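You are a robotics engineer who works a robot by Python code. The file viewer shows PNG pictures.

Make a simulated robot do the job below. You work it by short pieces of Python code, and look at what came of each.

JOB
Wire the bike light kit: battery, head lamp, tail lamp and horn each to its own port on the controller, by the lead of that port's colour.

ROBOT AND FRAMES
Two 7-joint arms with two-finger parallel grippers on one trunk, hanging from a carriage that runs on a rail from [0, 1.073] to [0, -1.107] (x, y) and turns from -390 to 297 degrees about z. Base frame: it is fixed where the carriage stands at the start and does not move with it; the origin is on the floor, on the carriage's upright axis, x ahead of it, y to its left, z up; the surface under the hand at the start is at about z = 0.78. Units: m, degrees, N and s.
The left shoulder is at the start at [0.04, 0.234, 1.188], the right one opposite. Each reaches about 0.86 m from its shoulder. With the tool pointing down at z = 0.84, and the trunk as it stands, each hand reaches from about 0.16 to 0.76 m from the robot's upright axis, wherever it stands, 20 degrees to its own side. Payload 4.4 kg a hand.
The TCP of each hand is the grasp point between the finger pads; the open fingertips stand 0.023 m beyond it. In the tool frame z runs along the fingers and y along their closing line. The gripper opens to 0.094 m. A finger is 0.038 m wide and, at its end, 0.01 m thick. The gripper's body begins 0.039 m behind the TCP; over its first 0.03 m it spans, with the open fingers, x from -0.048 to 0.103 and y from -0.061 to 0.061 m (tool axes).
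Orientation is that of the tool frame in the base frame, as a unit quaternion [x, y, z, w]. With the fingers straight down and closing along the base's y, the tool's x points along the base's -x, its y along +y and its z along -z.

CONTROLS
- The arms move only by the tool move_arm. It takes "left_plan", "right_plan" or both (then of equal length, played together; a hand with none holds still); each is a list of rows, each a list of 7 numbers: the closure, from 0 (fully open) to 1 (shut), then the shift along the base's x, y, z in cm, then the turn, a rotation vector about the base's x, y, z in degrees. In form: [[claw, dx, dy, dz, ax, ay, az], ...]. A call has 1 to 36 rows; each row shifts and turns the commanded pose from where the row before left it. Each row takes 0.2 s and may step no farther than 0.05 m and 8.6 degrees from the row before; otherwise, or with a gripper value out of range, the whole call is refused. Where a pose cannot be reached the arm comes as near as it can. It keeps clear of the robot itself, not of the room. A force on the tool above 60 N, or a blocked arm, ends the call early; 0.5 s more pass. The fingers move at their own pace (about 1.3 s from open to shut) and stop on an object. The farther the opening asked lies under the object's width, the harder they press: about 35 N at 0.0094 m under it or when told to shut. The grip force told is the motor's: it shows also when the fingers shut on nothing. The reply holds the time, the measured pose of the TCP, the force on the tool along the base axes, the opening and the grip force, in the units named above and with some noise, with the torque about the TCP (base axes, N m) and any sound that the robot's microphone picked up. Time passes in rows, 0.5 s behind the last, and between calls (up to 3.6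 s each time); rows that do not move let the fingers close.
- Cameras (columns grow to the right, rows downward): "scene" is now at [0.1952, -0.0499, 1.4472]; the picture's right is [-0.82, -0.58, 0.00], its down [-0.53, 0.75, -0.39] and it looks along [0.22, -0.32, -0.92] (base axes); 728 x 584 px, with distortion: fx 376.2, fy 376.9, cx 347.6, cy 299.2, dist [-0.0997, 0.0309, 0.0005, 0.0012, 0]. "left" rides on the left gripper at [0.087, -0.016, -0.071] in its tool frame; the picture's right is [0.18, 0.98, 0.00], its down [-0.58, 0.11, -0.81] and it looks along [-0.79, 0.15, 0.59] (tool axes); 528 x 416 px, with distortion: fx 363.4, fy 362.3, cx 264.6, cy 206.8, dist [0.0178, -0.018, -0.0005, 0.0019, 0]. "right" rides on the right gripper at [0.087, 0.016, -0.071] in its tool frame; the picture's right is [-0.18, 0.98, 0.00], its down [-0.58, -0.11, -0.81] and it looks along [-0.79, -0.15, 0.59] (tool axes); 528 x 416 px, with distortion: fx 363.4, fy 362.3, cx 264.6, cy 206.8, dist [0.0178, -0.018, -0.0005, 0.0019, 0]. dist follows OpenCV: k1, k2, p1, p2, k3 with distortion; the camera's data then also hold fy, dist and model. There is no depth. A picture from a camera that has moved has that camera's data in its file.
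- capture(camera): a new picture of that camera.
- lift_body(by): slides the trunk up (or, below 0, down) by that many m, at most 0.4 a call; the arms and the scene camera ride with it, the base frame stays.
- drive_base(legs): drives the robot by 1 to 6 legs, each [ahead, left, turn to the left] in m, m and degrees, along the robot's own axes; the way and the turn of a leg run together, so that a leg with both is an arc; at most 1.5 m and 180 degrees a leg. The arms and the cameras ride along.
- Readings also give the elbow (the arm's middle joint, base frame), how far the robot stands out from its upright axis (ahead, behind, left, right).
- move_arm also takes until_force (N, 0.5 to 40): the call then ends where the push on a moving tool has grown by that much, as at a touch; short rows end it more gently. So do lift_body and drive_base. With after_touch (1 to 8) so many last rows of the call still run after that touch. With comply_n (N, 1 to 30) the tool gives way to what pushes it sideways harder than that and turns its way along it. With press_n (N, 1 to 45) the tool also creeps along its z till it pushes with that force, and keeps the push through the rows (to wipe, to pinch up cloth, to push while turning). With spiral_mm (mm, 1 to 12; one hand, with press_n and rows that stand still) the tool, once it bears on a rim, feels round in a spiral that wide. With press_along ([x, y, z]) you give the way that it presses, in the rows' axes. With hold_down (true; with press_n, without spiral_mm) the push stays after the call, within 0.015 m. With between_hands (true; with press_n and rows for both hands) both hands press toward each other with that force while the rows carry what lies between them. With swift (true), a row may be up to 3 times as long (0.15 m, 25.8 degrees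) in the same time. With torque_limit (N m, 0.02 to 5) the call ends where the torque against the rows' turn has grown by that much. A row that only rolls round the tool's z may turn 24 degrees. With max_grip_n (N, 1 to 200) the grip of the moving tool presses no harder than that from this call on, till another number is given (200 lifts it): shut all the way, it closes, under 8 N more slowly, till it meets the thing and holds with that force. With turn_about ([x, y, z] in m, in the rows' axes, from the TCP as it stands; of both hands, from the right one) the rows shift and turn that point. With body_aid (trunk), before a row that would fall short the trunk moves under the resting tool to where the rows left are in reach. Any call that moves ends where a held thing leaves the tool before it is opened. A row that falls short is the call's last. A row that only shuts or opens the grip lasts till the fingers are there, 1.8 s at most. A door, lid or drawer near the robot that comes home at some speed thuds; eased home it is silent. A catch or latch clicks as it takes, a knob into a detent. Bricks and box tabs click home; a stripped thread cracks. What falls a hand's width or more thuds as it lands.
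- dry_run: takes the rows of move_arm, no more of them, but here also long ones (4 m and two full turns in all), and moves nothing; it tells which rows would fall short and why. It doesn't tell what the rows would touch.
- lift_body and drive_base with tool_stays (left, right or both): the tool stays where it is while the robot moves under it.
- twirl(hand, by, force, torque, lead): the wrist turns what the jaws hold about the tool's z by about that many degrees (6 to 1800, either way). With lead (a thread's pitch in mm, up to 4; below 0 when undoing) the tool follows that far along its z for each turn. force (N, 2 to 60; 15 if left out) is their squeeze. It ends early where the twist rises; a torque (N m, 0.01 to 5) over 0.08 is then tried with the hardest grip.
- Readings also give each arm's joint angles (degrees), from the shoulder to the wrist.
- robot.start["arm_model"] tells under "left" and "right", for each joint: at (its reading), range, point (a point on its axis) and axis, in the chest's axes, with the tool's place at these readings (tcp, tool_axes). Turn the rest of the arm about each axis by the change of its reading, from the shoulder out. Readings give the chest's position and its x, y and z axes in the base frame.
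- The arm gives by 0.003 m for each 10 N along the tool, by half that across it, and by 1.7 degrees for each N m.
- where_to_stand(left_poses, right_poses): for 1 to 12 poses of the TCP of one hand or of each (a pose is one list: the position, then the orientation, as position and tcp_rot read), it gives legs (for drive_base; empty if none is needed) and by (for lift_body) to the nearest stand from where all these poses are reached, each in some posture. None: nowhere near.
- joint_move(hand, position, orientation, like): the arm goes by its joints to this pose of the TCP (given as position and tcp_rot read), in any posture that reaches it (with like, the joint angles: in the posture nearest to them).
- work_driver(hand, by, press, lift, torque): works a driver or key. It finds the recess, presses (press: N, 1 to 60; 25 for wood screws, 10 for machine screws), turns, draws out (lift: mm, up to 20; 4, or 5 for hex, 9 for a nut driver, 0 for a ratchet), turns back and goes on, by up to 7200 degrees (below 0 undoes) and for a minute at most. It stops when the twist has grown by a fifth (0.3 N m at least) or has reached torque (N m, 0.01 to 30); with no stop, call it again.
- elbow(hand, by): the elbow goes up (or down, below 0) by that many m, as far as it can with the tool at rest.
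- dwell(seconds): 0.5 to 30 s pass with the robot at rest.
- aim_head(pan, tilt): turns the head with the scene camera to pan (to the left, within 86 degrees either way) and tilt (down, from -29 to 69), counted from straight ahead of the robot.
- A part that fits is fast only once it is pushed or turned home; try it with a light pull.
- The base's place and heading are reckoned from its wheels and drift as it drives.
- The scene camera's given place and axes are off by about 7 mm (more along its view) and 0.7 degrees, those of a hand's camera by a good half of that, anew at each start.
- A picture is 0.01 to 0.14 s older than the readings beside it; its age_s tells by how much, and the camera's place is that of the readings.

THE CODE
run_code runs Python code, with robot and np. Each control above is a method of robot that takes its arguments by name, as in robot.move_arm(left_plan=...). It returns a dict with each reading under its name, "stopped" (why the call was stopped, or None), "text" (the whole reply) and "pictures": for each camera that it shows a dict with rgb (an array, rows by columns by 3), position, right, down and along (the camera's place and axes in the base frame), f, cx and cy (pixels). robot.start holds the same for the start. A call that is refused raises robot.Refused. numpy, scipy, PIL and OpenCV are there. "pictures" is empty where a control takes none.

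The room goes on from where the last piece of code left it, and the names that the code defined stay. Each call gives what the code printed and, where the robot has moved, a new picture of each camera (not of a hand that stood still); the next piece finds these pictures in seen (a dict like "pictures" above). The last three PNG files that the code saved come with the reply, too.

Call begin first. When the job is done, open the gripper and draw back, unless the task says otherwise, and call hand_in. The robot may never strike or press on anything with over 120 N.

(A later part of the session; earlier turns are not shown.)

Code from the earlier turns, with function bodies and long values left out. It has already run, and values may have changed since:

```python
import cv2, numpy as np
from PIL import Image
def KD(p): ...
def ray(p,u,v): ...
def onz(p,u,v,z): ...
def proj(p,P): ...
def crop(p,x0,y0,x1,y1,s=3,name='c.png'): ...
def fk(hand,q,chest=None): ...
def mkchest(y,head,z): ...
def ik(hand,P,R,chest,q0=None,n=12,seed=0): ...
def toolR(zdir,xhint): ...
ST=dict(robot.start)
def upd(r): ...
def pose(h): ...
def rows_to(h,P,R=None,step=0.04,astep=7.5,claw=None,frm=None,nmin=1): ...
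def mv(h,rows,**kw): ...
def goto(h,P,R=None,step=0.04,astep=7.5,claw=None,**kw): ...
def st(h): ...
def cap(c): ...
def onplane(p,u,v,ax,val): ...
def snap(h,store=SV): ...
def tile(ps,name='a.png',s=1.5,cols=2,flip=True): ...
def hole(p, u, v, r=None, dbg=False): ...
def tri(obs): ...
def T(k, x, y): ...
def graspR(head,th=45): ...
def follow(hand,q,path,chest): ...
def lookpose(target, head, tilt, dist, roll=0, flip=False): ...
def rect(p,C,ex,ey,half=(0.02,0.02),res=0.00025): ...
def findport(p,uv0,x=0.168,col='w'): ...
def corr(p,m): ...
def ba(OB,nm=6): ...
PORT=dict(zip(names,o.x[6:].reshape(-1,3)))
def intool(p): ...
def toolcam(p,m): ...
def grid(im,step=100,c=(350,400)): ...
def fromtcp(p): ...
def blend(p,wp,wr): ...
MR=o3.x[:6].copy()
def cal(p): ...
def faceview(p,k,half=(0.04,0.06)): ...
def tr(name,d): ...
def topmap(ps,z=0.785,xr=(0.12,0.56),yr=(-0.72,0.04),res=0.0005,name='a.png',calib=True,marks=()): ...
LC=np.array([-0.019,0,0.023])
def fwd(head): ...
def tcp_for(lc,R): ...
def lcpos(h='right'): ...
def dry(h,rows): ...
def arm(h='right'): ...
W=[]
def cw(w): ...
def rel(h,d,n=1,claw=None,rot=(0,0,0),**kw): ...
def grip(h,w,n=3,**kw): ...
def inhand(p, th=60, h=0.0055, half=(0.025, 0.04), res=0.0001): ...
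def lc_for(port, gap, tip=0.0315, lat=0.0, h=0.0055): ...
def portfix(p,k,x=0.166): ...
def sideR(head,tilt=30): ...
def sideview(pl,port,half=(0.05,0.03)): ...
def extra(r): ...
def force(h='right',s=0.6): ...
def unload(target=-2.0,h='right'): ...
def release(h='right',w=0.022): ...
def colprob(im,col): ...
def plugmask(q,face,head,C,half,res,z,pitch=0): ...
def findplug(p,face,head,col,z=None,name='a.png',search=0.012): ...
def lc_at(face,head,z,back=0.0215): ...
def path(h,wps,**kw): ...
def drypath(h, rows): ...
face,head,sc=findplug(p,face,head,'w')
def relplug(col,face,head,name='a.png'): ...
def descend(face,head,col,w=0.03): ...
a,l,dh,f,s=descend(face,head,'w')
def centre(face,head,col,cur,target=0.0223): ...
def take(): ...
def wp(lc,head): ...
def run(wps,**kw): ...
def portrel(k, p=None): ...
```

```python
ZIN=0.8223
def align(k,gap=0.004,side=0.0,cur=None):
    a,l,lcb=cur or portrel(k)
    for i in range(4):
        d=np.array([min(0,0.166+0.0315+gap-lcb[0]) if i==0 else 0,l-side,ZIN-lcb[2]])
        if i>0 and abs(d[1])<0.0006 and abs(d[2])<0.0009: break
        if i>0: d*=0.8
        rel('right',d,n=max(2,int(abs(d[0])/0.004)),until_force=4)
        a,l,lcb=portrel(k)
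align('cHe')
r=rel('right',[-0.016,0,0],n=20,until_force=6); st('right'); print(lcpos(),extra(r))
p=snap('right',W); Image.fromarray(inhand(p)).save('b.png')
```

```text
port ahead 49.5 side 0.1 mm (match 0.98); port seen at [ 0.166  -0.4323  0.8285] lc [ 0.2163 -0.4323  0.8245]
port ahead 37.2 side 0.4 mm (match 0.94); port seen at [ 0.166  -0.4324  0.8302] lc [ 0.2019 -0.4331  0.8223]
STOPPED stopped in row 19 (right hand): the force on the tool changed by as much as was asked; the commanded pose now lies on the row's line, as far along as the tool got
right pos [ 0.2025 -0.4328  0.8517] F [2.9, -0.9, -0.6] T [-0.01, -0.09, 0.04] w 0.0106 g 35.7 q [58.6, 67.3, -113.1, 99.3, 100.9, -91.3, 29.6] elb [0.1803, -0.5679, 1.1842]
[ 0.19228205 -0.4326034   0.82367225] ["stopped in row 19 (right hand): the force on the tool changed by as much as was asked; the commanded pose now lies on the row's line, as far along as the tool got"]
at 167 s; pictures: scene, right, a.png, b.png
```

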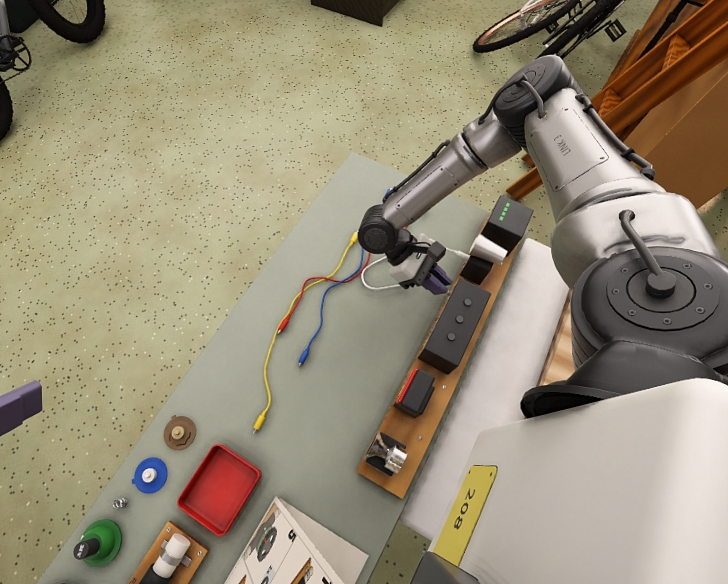

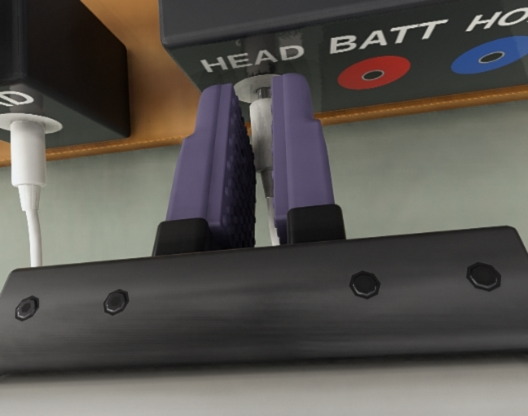

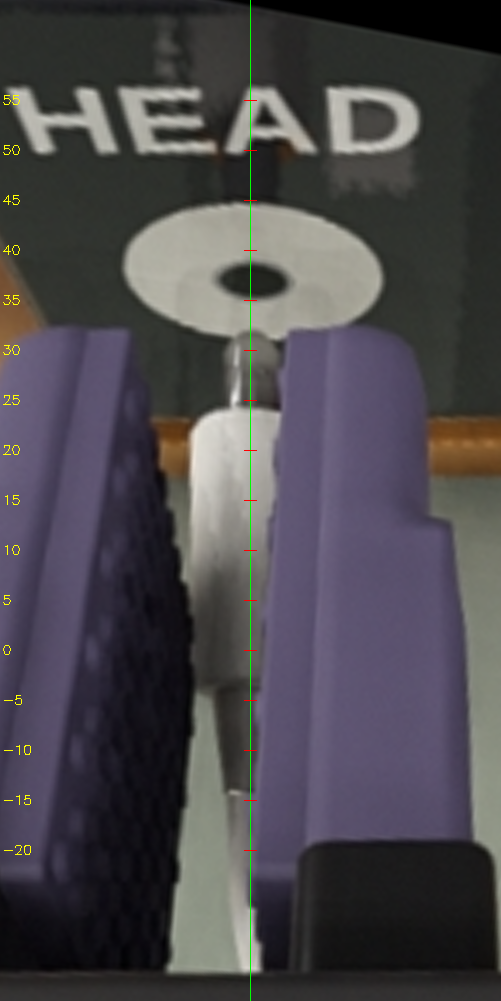

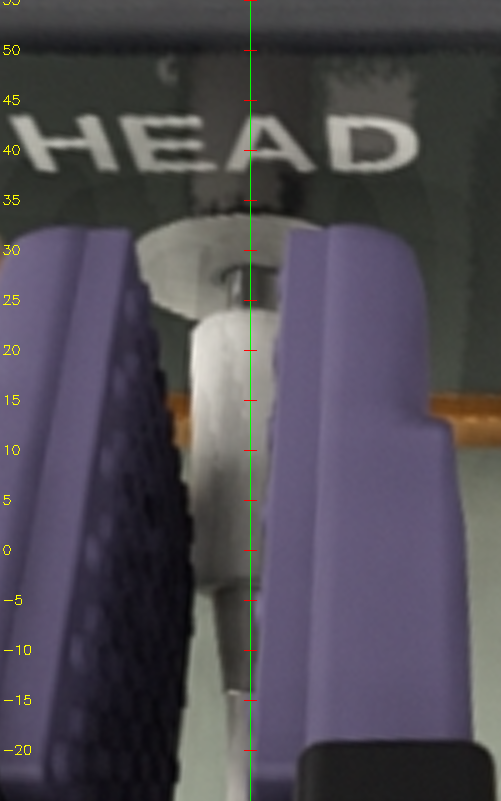

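```python
def pushhome(fmax=20):
    snapped=False; after=0
    for i in range(14):
        F=np.array(ST['right_ft_force']); lat=np.clip(F*0.00012,-0.0004,0.0004)*(np.abs(F)>1.5)
        r=rel('right',[-0.0025,lat[1],lat[2]],n=4,until_force=10); ex=extra(r); print(lcpos().round(4),ST['right_ft_force'],ST['right_width'],ex)
        if snapped: after+=1
        if any('snap' in e for e in ex): snapped=True
        if (snapped and after>=1 and ST['right_ft_force'][0]>10) or ST['right_ft_force'][0]>fmax or after>=3: break
    return snapped
ok=pushhome(); p=snap('right',W); Image.fromarray(inhand(p)).save('b.png')
if ok:
    unload(); release(); p=snap('right',W); crop(p,130,0,400,200,4,'a.png')
```

```text
[ 0.1924 -0.4325  0.8238] [6.4, -1.0, -0.6] 0.0106 []
[ 0.1922 -0.4328  0.8224] [8.5, -0.8, -2.6] 0.0106 []
[ 0.1906 -0.4322  0.8236] [9.1, -1.0, 0.4] 0.0106 []
[ 0.1878 -0.4324  0.8229] [8.4, 0.2, 0.4] 0.0106 ['heard: snap', 'heard: snap']
[ 0.1866 -0.4326  0.8237] [13.6, -0.2, -0.5] 0.0106 []
  F [11.5 -0.8 -0.9] [ 0.1866 -0.4325  0.8236]
  F [ 7.7  0.4 -2.4] [ 0.1865 -0.4325  0.8236]
  F [ 1.9  1.  -0.2] [ 0.1869 -0.4327  0.8241]
  F [-3.6  0.7  3.2] [ 0.1867 -0.433   0.8226]
at 183 s; pictures: scene, right, b.png, a.png
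```

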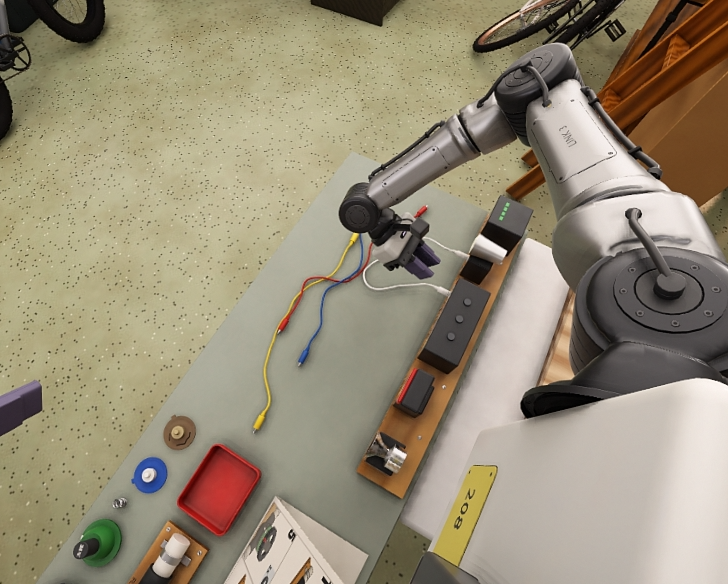

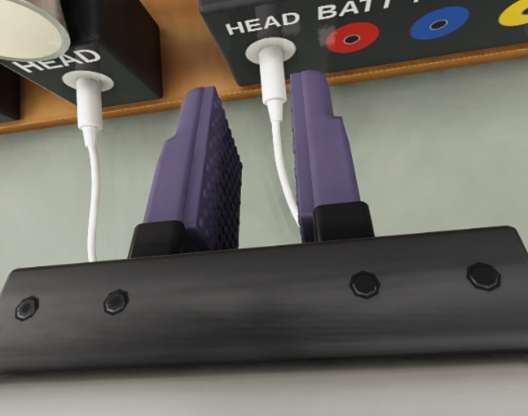

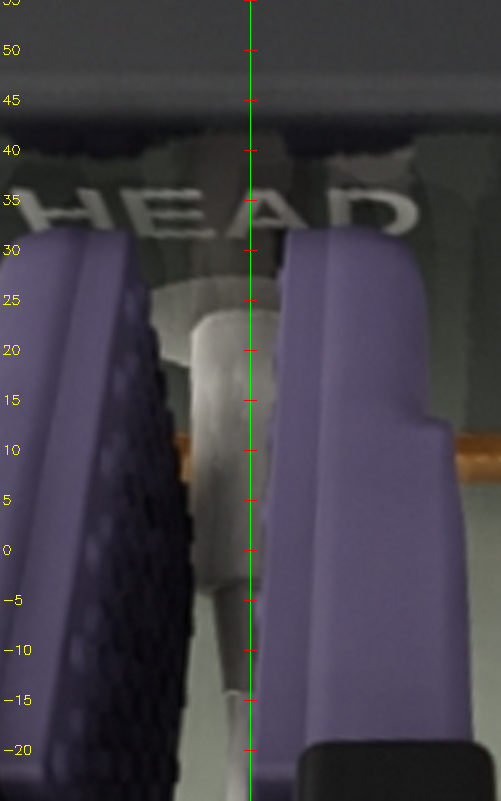

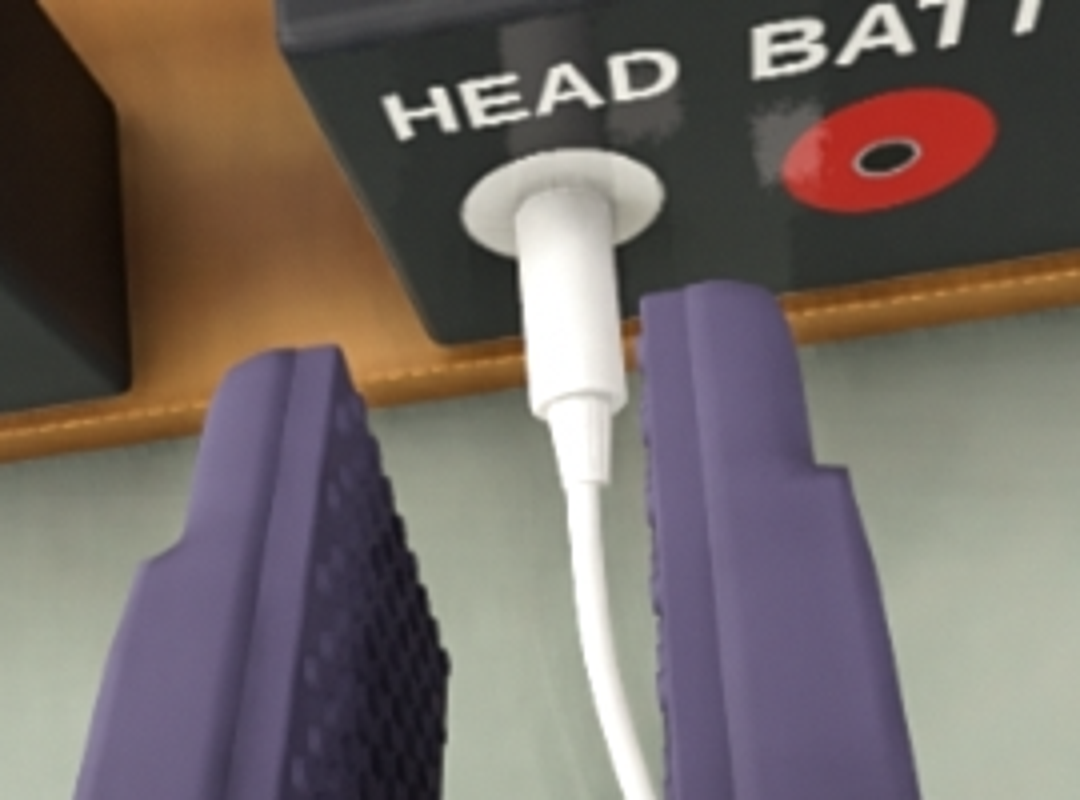

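```python
run([wp([0.27,-0.45,0.96],180),wp([0.33,-0.62,1.02],-150)],step=0.03,astep=7)
sc=cap('scene'); _=topmap([sc])
```

```text
right q [103.1, 70.9, -135.3, 88.1, 81.3, -115.3, -15.0] elbow [ 0.185 -0.581  1.303] wrist [ 0.461 -0.546  1.131]
[ 0.33   -0.6191  1.0204] [0.1, -0.3, -0.5] 0.0216 []
at 185 s; pictures: scene, right, a.png
```

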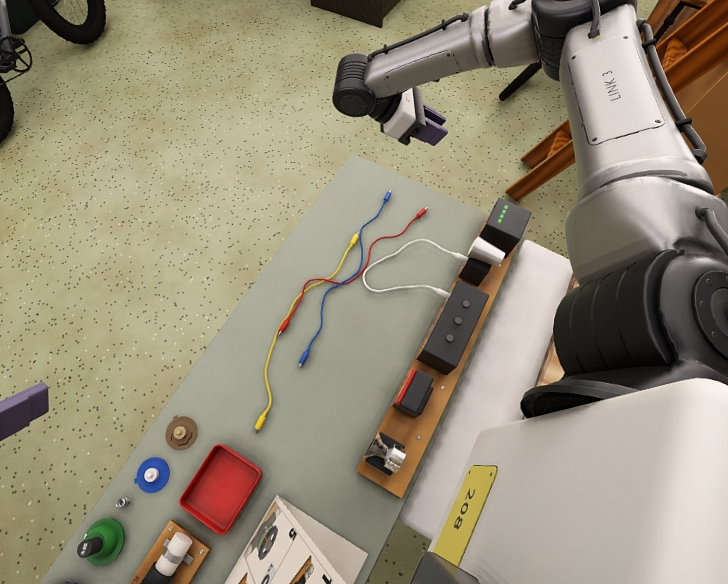

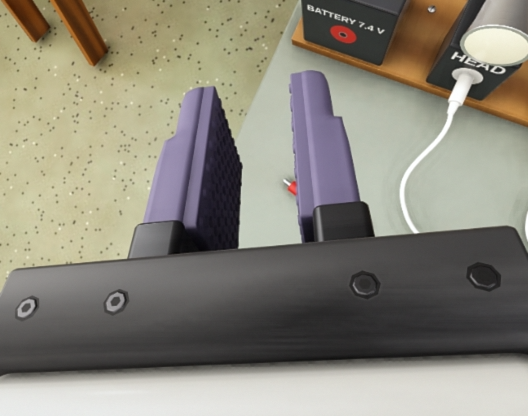

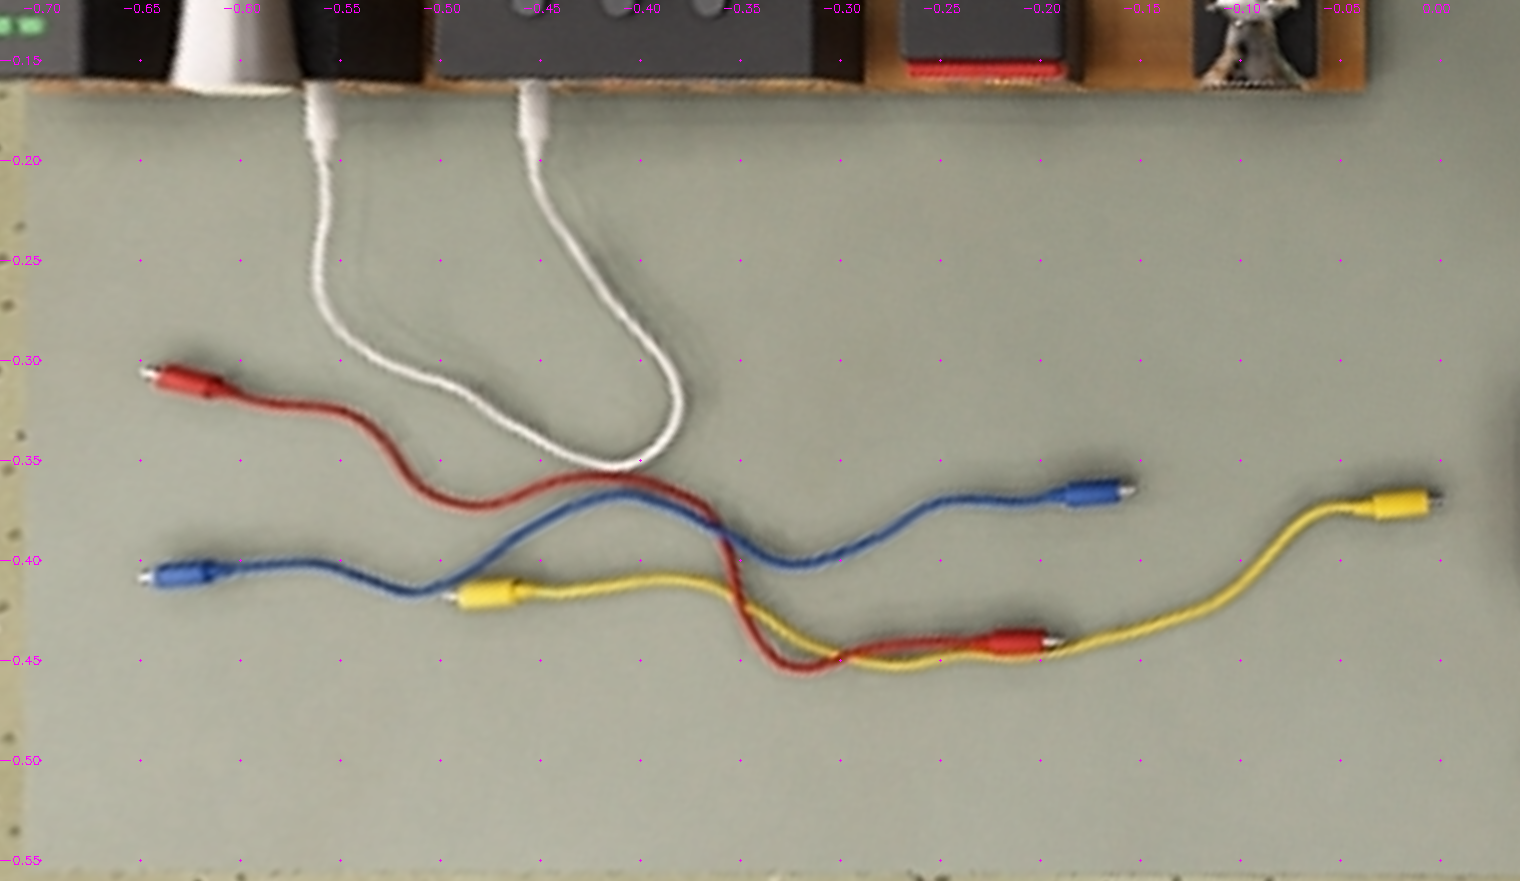

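```python
face,head=np.array([0.411,-0.644]),-91
r=run([wp(lc_at(face,head,0.92),-110),wp(lc_at(face,head,0.85),head)],step=0.025,astep=6,claw=cw(0.04))
if r:
    p=snap('right',W); face,head,sc=findplug(p,face,head,'b')
    if sc>0.7:
        cur=descend(face,head,'b'); centre(face,head,'b',cur); print(lcpos(),ST['right_ft_force'])
```

```text
right q [70.2, 61.9, -122.2, 85.8, 32.9, -85.1, -33.4] elbow [ 0.222 -0.554  1.21 ] wrist [ 0.415 -0.474  0.958]
[ 0.4132 -0.6236  0.8484] [-0.6, -0.6, 0.7] 0.0395 []
plug face [ 0.4092 -0.6418] head -84.5 fill 0.95
[ 0.4084 -0.6209  0.7894]
STOPPED stopped in row 12 (right hand): the force on the tool changed by as much as was asked; the commanded pose now lies on the row's line, as far along as the tool got
touch at [ 0.4091 -0.6208  0.7809] [-0.1, 0.3, 1.3] [0.02, -0.02, -0.02]
right q [62.2, 57.1, -122.9, 78.9, 27.3, -77.7, -29.6] elbow [ 0.232 -0.535  1.165] wrist [ 0.393 -0.47   0.888]
plug face [ 0.4092 -0.6431] head -84.5 fill 0.97
in hand: ahead 22.1 mm, left -2.2 mm, turn -0.4
plug face [ 0.4083 -0.642 ] head -84.6 fill 0.97
in hand: ahead 20.7 mm, left 0.4 mm, turn -0.4
plug face [ 0.4096 -0.642 ] head -84.6 fill 0.97
in hand: ahead 22.2 mm, left -0.2 mm, turn -0.4
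[ 0.40756635 -0.61994936  0.77917736] [0.1, 0.6, 0.1]
at 197 s; pictures: scene, right, a.png
```

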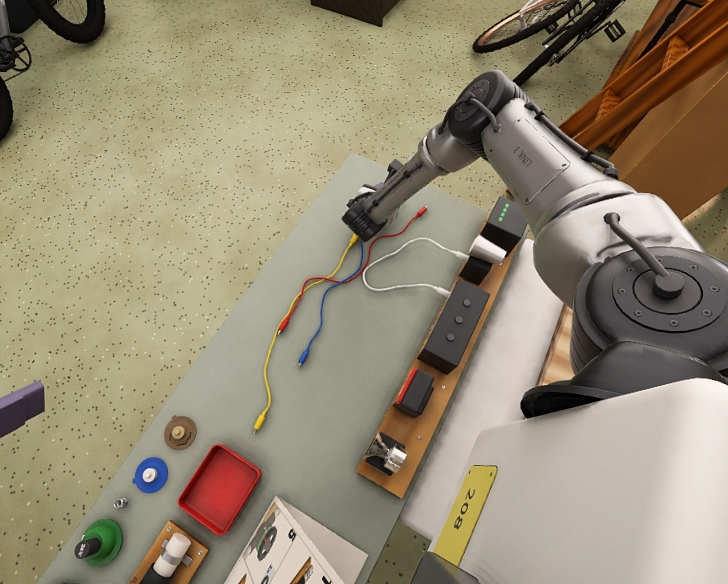

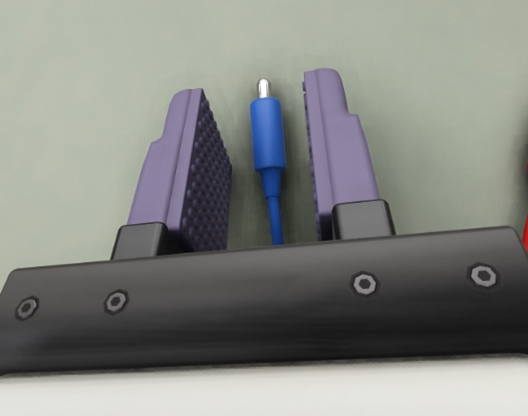

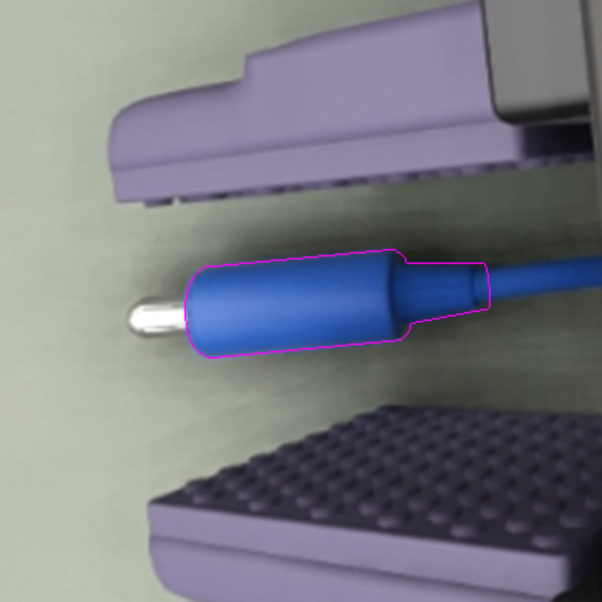

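```python
take()
run([wp([0.41,-0.58,0.90],-95),wp([0.34,-0.45,0.92],-140),wp([0.27,-0.35,0.90],-180)])
sc=cap('scene'); _=topmap([sc],name='c.png')
```

```text
right pos [ 0.4047 -0.6097  0.8082] F [-0.6, -0.3, -0.2] T [-0.03, 0.0, 0.01] w 0.0101 g 35.5 q [62.1, 57.4, -122.9, 79.3, 27.0, -77.9, -29.4] elb [0.2288, -0.5377, 1.1675]
right pos [ 0.4039 -0.6073  0.828 ] F [0.2, 0.4, -0.2] T [-0.02, -0.02, -0.01] w 0.0102 g 35.3 q [64.3, 59.9, -122.5, 83.3, 26.6, -79.9, -30.7] elb [0.223, -0.5428, 1.1773]
right q [70.8, 59.4, -112.5, 102.9, 112.2, -98.5, 41.4] elbow [ 0.24  -0.542  1.205] wrist [ 0.422 -0.353  1.01 ]
[ 0.2719 -0.3527  0.9003] [-0.8, -0.3, 0.2] 0.0102 []
at 206 s; pictures: scene, right, b.png, c.png
```

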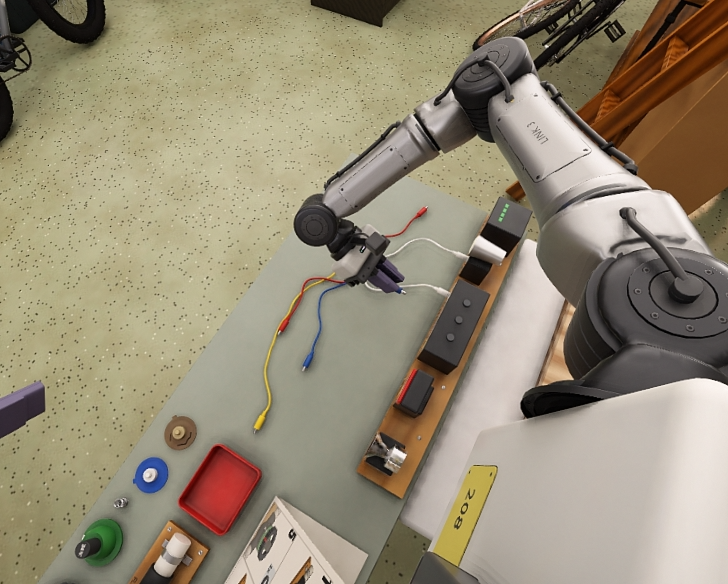

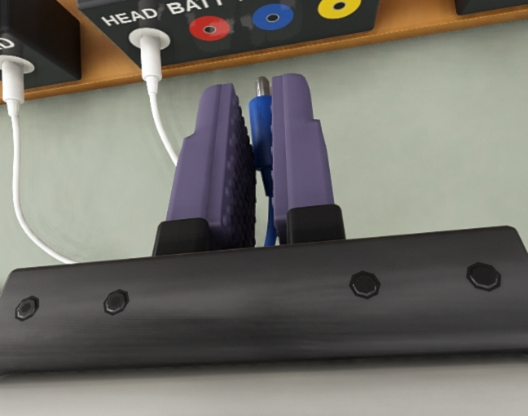

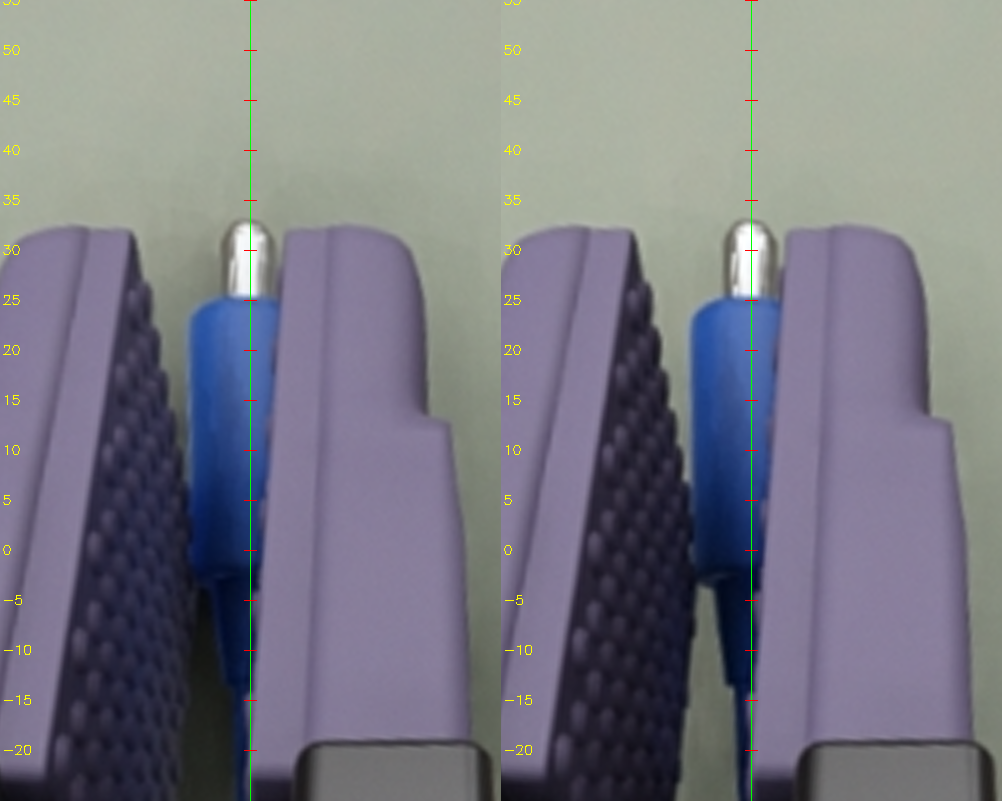

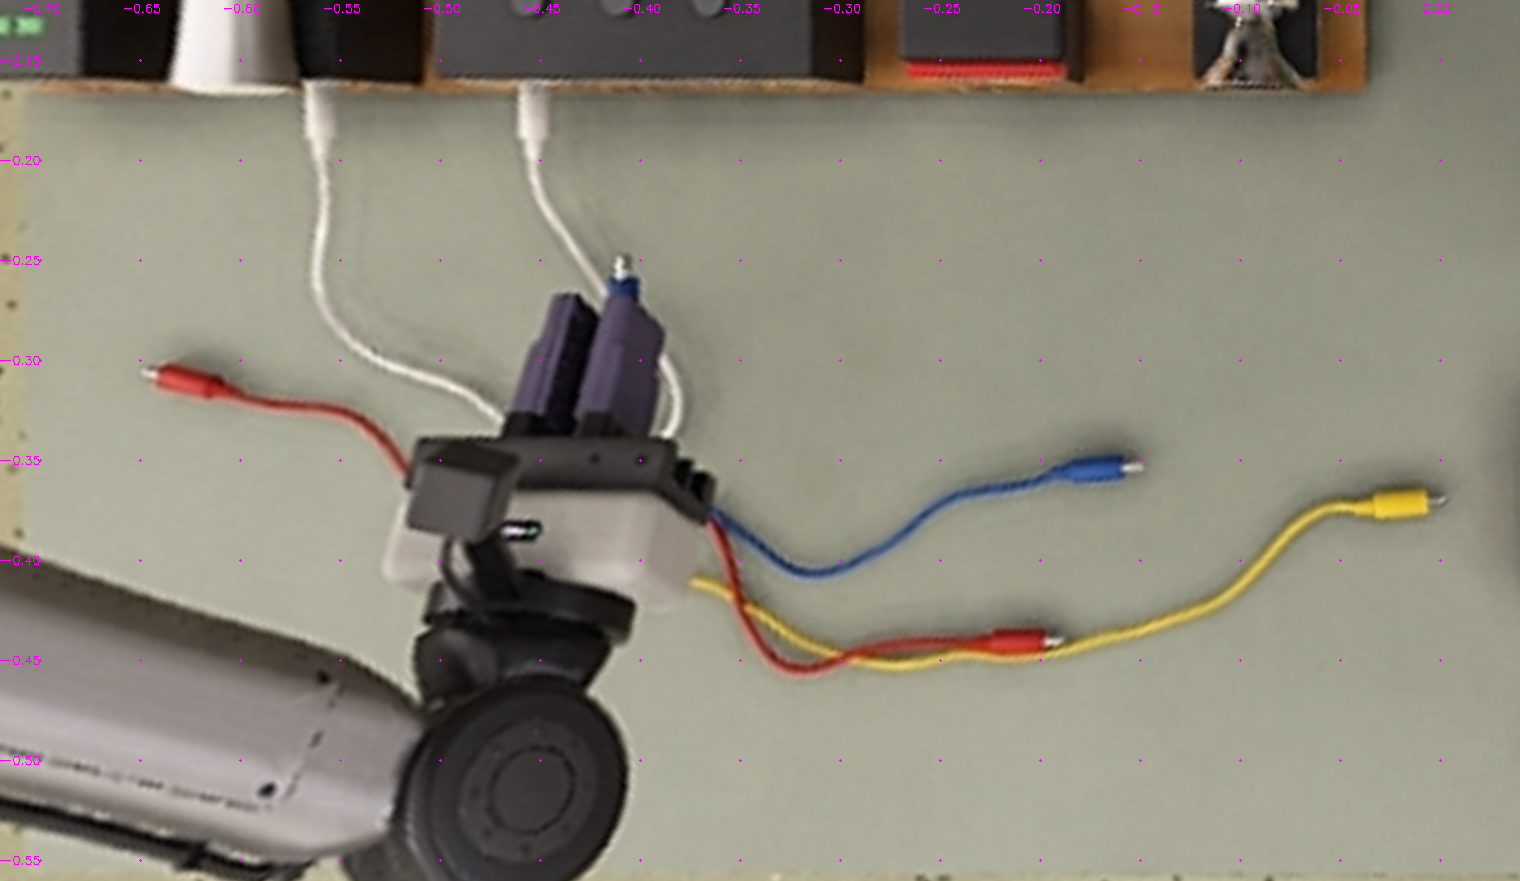

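```python
run([wp([0.225,-0.31,0.87],180),wp(lc_for(PORT['cHo'],0.019),180)],step=0.008)
align('cHo',gap=0.005)
r=rel('right',[-0.016,0,0],n=20,until_force=6); st('right'); print(lcpos(),extra(r))
p=snap('right',W); Image.fromarray(inhand(p)).save('b.png')
```

```text
right q [61.9, 57.4, -116.3, 100.9, 106.3, -88.2, 39.5] elbow [ 0.232 -0.534  1.166] wrist [ 0.366 -0.351  0.931]
[ 0.2167 -0.3519  0.8221] [0.4, 0.3, -0.7] 0.0102 []
port ahead 51.4 side -0.5 mm (match 0.97); port seen at [ 0.166  -0.3522  0.8287] lc [ 0.217  -0.3518  0.8226]
port ahead 36.8 side 0.3 mm (match 0.92); port seen at [ 0.166  -0.3516  0.8283] lc [ 0.2025 -0.3519  0.8221]
STOPPED stopped in row 16 (right hand): the force on the tool changed by as much as was asked; the commanded pose now lies on the row's line, as far along as the tool got
right pos [ 0.2026 -0.3521  0.8501] F [1.5, 0.9, -0.7] T [0.01, -0.02, -0.01] w 0.0107 g 35.3 q [60.8, 59.7, -116.7, 104.8, 104.2, -86.2, 41.3] elb [0.2182, -0.5433, 1.1697]
[ 0.1925073  -0.3521205   0.82202622] ["stopped in row 16 (right hand): the force on the tool changed by as much as was asked; the commanded pose now lies on the row's line, as far along as the tool got"]
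at 217 s; pictures: scene, right, a.png, b.png
```

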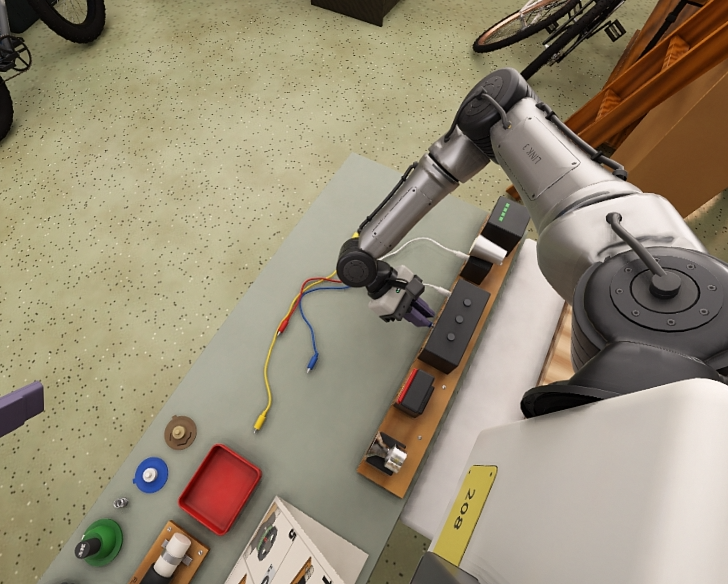

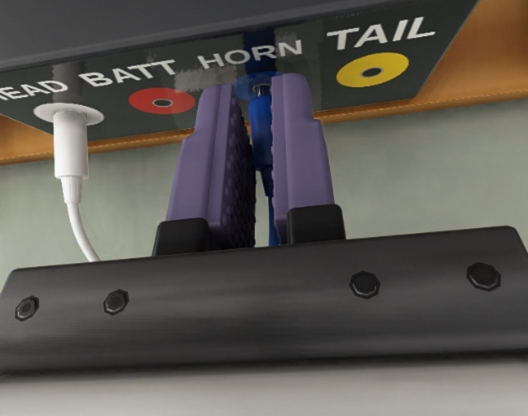

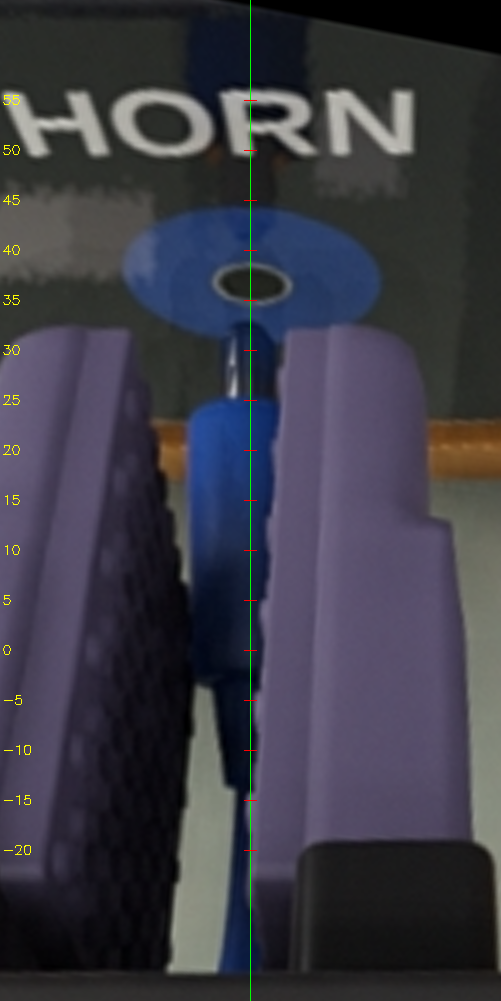

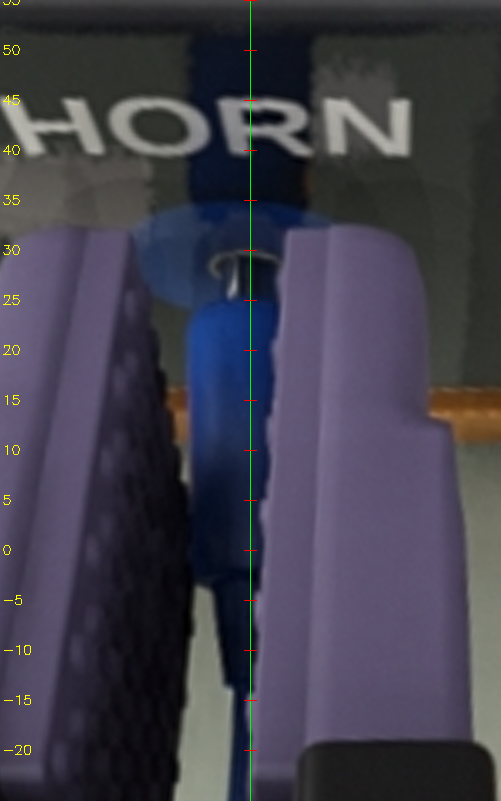

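```python
def finish():
    ok=pushhome(); p=snap('right',W); Image.fromarray(inhand(p)).save('b.png')
    if ok:
        unload(); release(); p=snap('right',W); crop(p,130,0,400,200,3,'a.png')
    return ok
if finish():
    run([wp([0.27,-0.37,0.95],180),wp([0.30,-0.55,1.0],-170)],step=0.03,astep=7)
    sc=cap('scene'); _=topmap([sc],name='c.png')
```

```text
[ 0.1925 -0.3519  0.822 ] [4.8, -0.1, -1.4] 0.0107 []
[ 0.1924 -0.3525  0.8234] [8.1, 0.5, -1.4] 0.0107 []
[ 0.1916 -0.3526  0.8228] [10.2, -1.5, -2.8] 0.0107 []
[ 0.1892 -0.3512  0.8229] [7.8, -2.5, 0.3] 0.0107 ['heard: snap', 'heard: snap']
[ 0.1871 -0.3522  0.8233] [11.4, -2.0, -2.2] 0.0107 []
  F [10.3 -1.7 -2.4] [ 0.1871 -0.3522  0.8233]
  F [ 6.  -1.1 -3.1] [ 0.1871 -0.3522  0.8231]
  F [0.  0.  0.6] [ 0.1887 -0.3519  0.8225]
  F [-2.1  1.4  1. ] [ 0.1885 -0.3519  0.8224]
right q [97.7, 71.8, -131.2, 92.1, 100.2, -115.1, 8.5] elbow [ 0.182 -0.583  1.289] wrist [ 0.448 -0.524  1.108]
[ 0.2987 -0.5504  0.9983] [-0.1, -0.7, -0.5] 0.0216 []
at 235 s; pictures: scene, right, b.png, a.png, c.png
```

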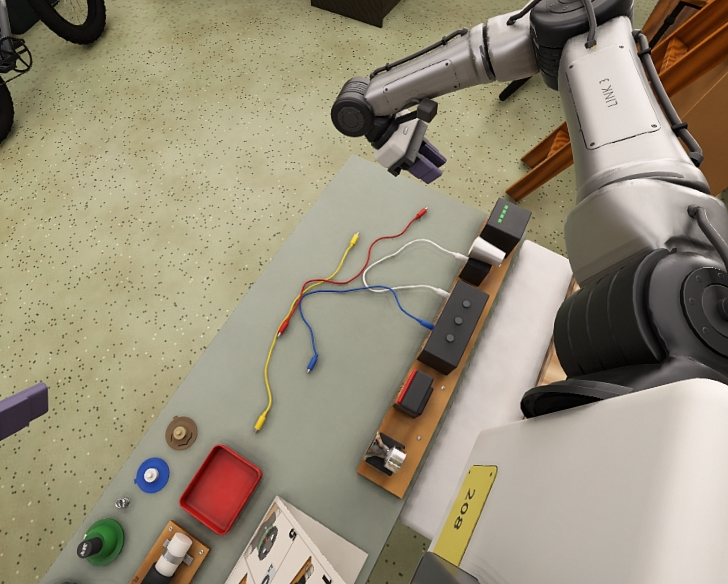

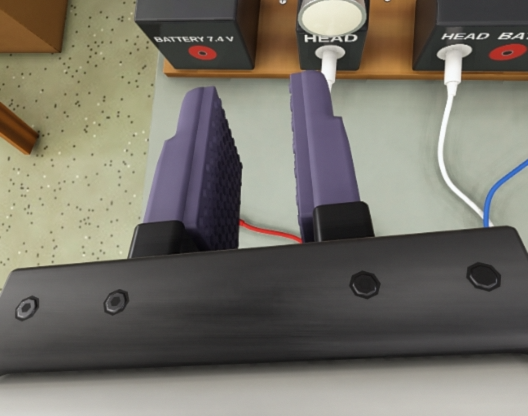

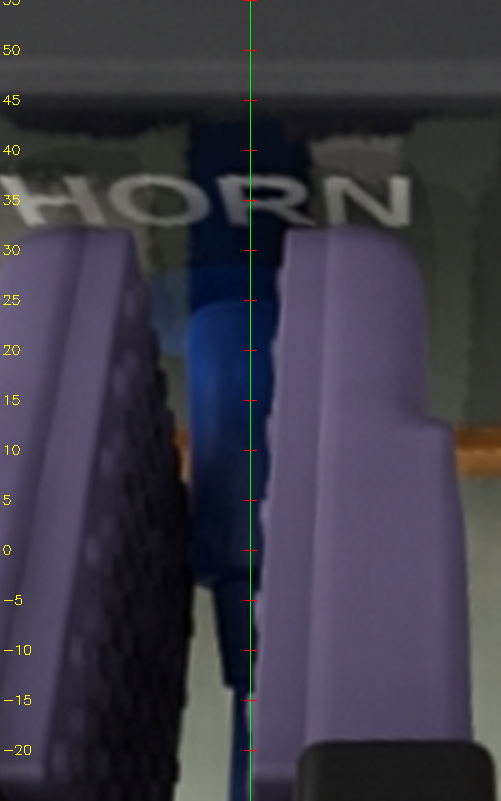

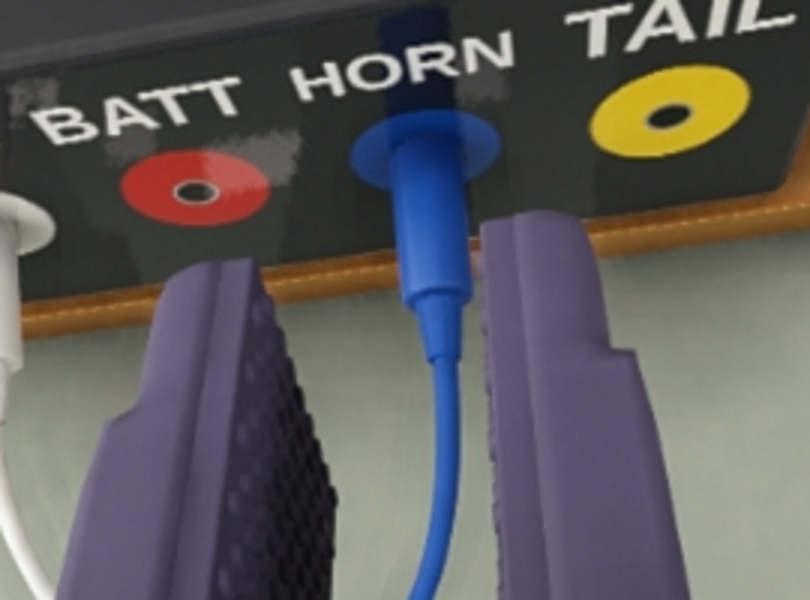

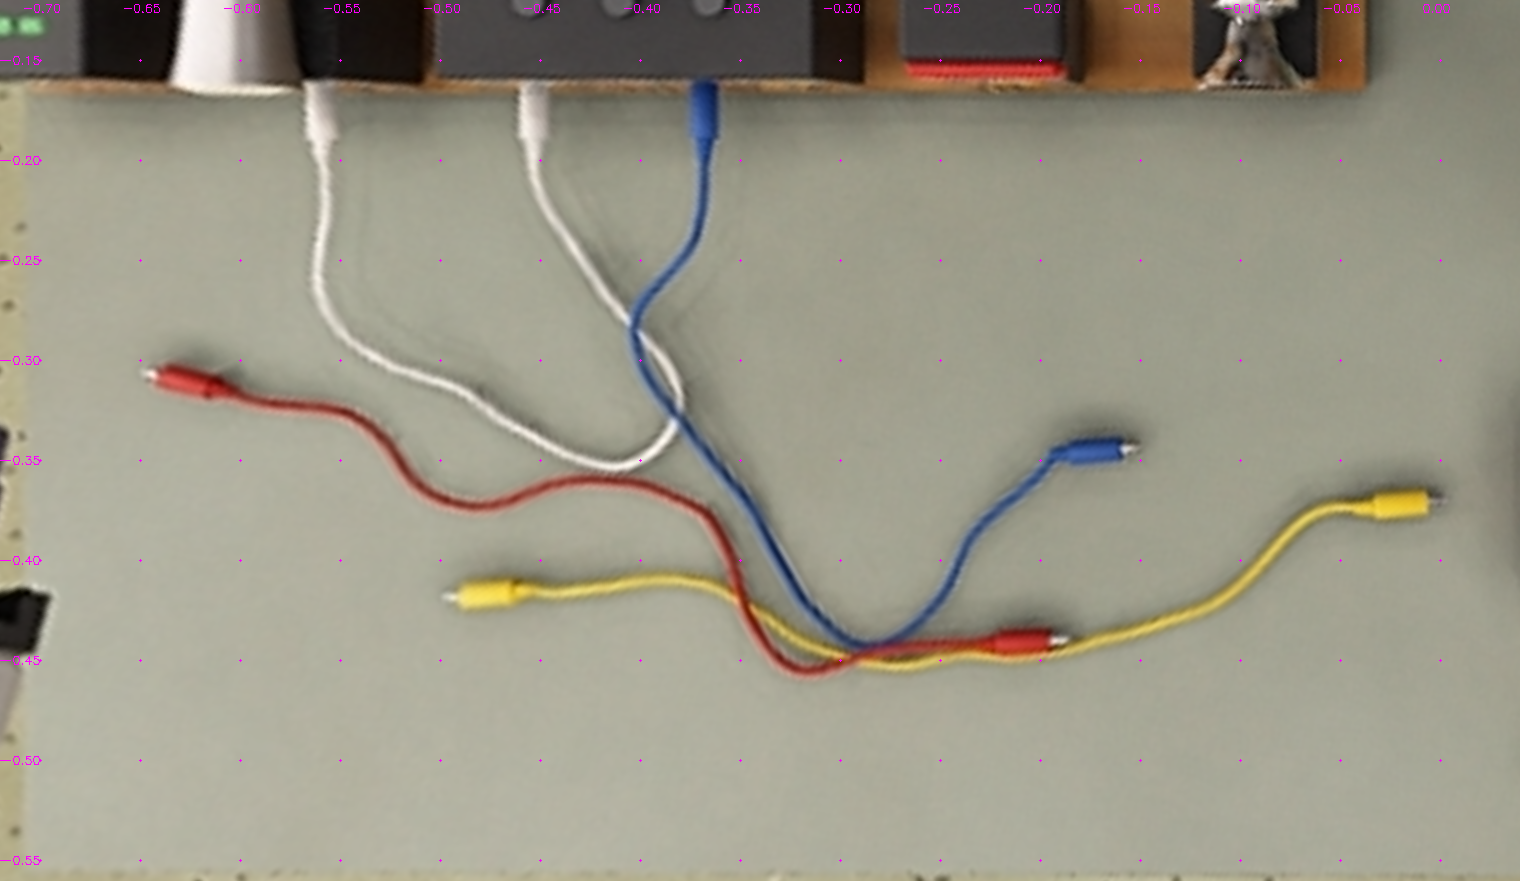

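```python
def pickup(face,head,col,via,w=0.03,z0=0.85):
    r=run(via+[wp(lc_at(face,head,z0),head)],step=0.025,astep=6,claw=cw(0.04))
    if not r: return None
    p=snap('right',W); face,head,sc=findplug(p,face,head,col)
    if sc<0.7: return None
    cur=descend(face,head,col,w); centre(face,head,col,cur,target=0.0218); print(lcpos(),ST['right_ft_force'])
    return face,head
pickup(np.array([0.348,-0.158]),92,'b',[wp([0.31,-0.40,0.95],170),wp([0.33,-0.27,0.92],130)])
```

```text
right q [54.5, 60.4, -103.5, 108.4, 144.2, -26.4, 73.9] elbow [ 0.208 -0.545  1.156] wrist [ 0.355 -0.328  0.96 ]
[ 0.349  -0.1771  0.8511] [1.3, -0.2, 0.1] 0.0397 []
plug face [ 0.3446 -0.1619] head 96.0 fill 0.94
[ 0.3488 -0.1842  0.789 ]
STOPPED stopped in row 12 (right hand): the force on the tool changed by as much as was asked; the commanded pose now lies on the row's line, as far along as the tool got
touch at [ 0.3489 -0.1854  0.7796] [-0.7, -0.6, 0.6] [0.0, 0.02, 0.01]
right q [43.3, 54.7, -95.5, 95.1, 143.4, -34.1, 65.4] elbow [ 0.203 -0.522  1.106] wrist [ 0.364 -0.336  0.89 ]
plug face [ 0.3442 -0.1615] head 95.7 fill 0.97
in hand: ahead 24.2 mm, left 2.4 mm, turn 0.0
plug face [ 0.3432 -0.1616] head 95.9 fill 0.97
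in hand: ahead 21.6 mm, left -0.0 mm, turn 0.2
[ 0.3452914  -0.18307423  0.77908914] [0.1, -0.1, 0.0]
at 247 s; pictures: scene, right, a.png
```

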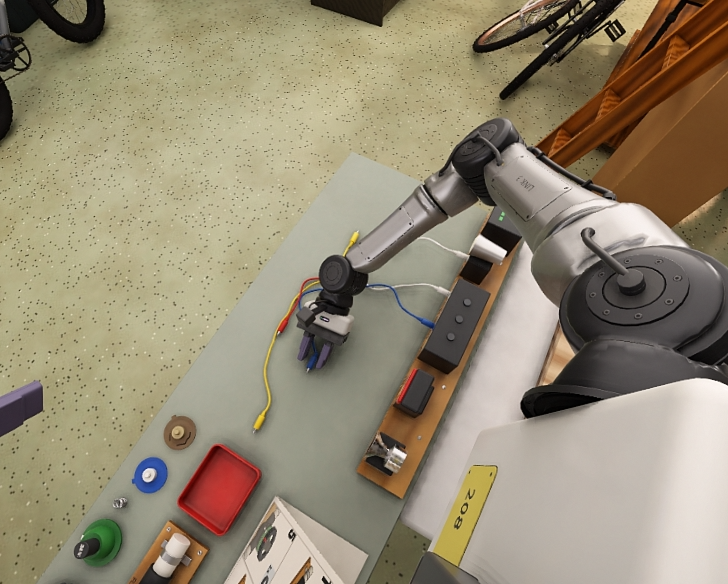

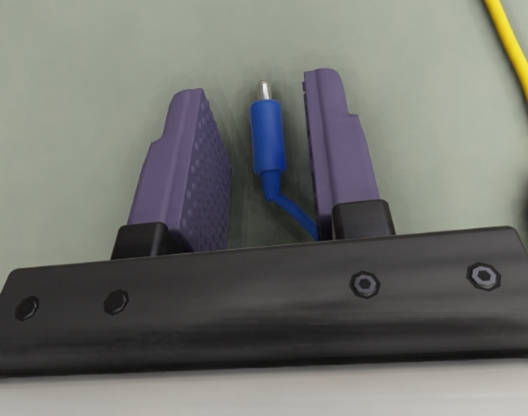

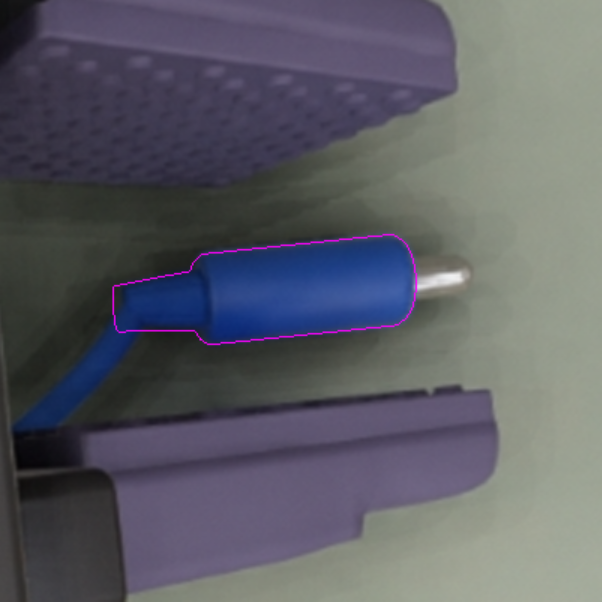

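```python
take(); import shutil; shutil.copy('b.png','c.png')
run([wp([0.31,-0.15,0.84],130),wp([0.25,-0.10,0.84],180),wp(lc_for(PORT['dHo'],0.019),180)],step=0.01)
align('dHo',gap=0.005)
```

```text
right pos [ 0.3463 -0.1932  0.8071] F [0.0, -0.6, 0.8] T [-0.02, -0.01, 0.03] w 0.0107 g 35.3 q [43.6, 54.6, -96.1, 95.7, 142.9, -33.5, 66.3] elb [0.205, -0.5243, 1.1033]
right pos [ 0.346  -0.1926  0.8287] F [0.1, 0.7, -0.2] T [0.01, 0.03, 0.03] w 0.0107 g 35.1 q [45.6, 56.4, -96.9, 99.4, 141.4, -32.6, 69.4] elb [0.2054, -0.5284, 1.1197]
right q [60.7, 25.5, -114.3, 99.3, 116.0, -77.1, 64.7] elbow [ 0.34  -0.37   1.102] wrist [ 0.368 -0.092  0.932]
[ 0.2178 -0.0928  0.8234] [0.1, -0.3, -0.7] 0.0107 []
port ahead 52.8 side 0.2 mm (match 0.98); port seen at [ 0.166  -0.0922  0.8305] lc [ 0.2176 -0.0923  0.8232]
port ahead 37.9 side 0.3 mm (match 0.95); port seen at [ 0.166  -0.0915  0.8289] lc [ 0.2033 -0.0917  0.8222]
at 257 s; pictures: scene, right, b.png, c.png, a.png
```

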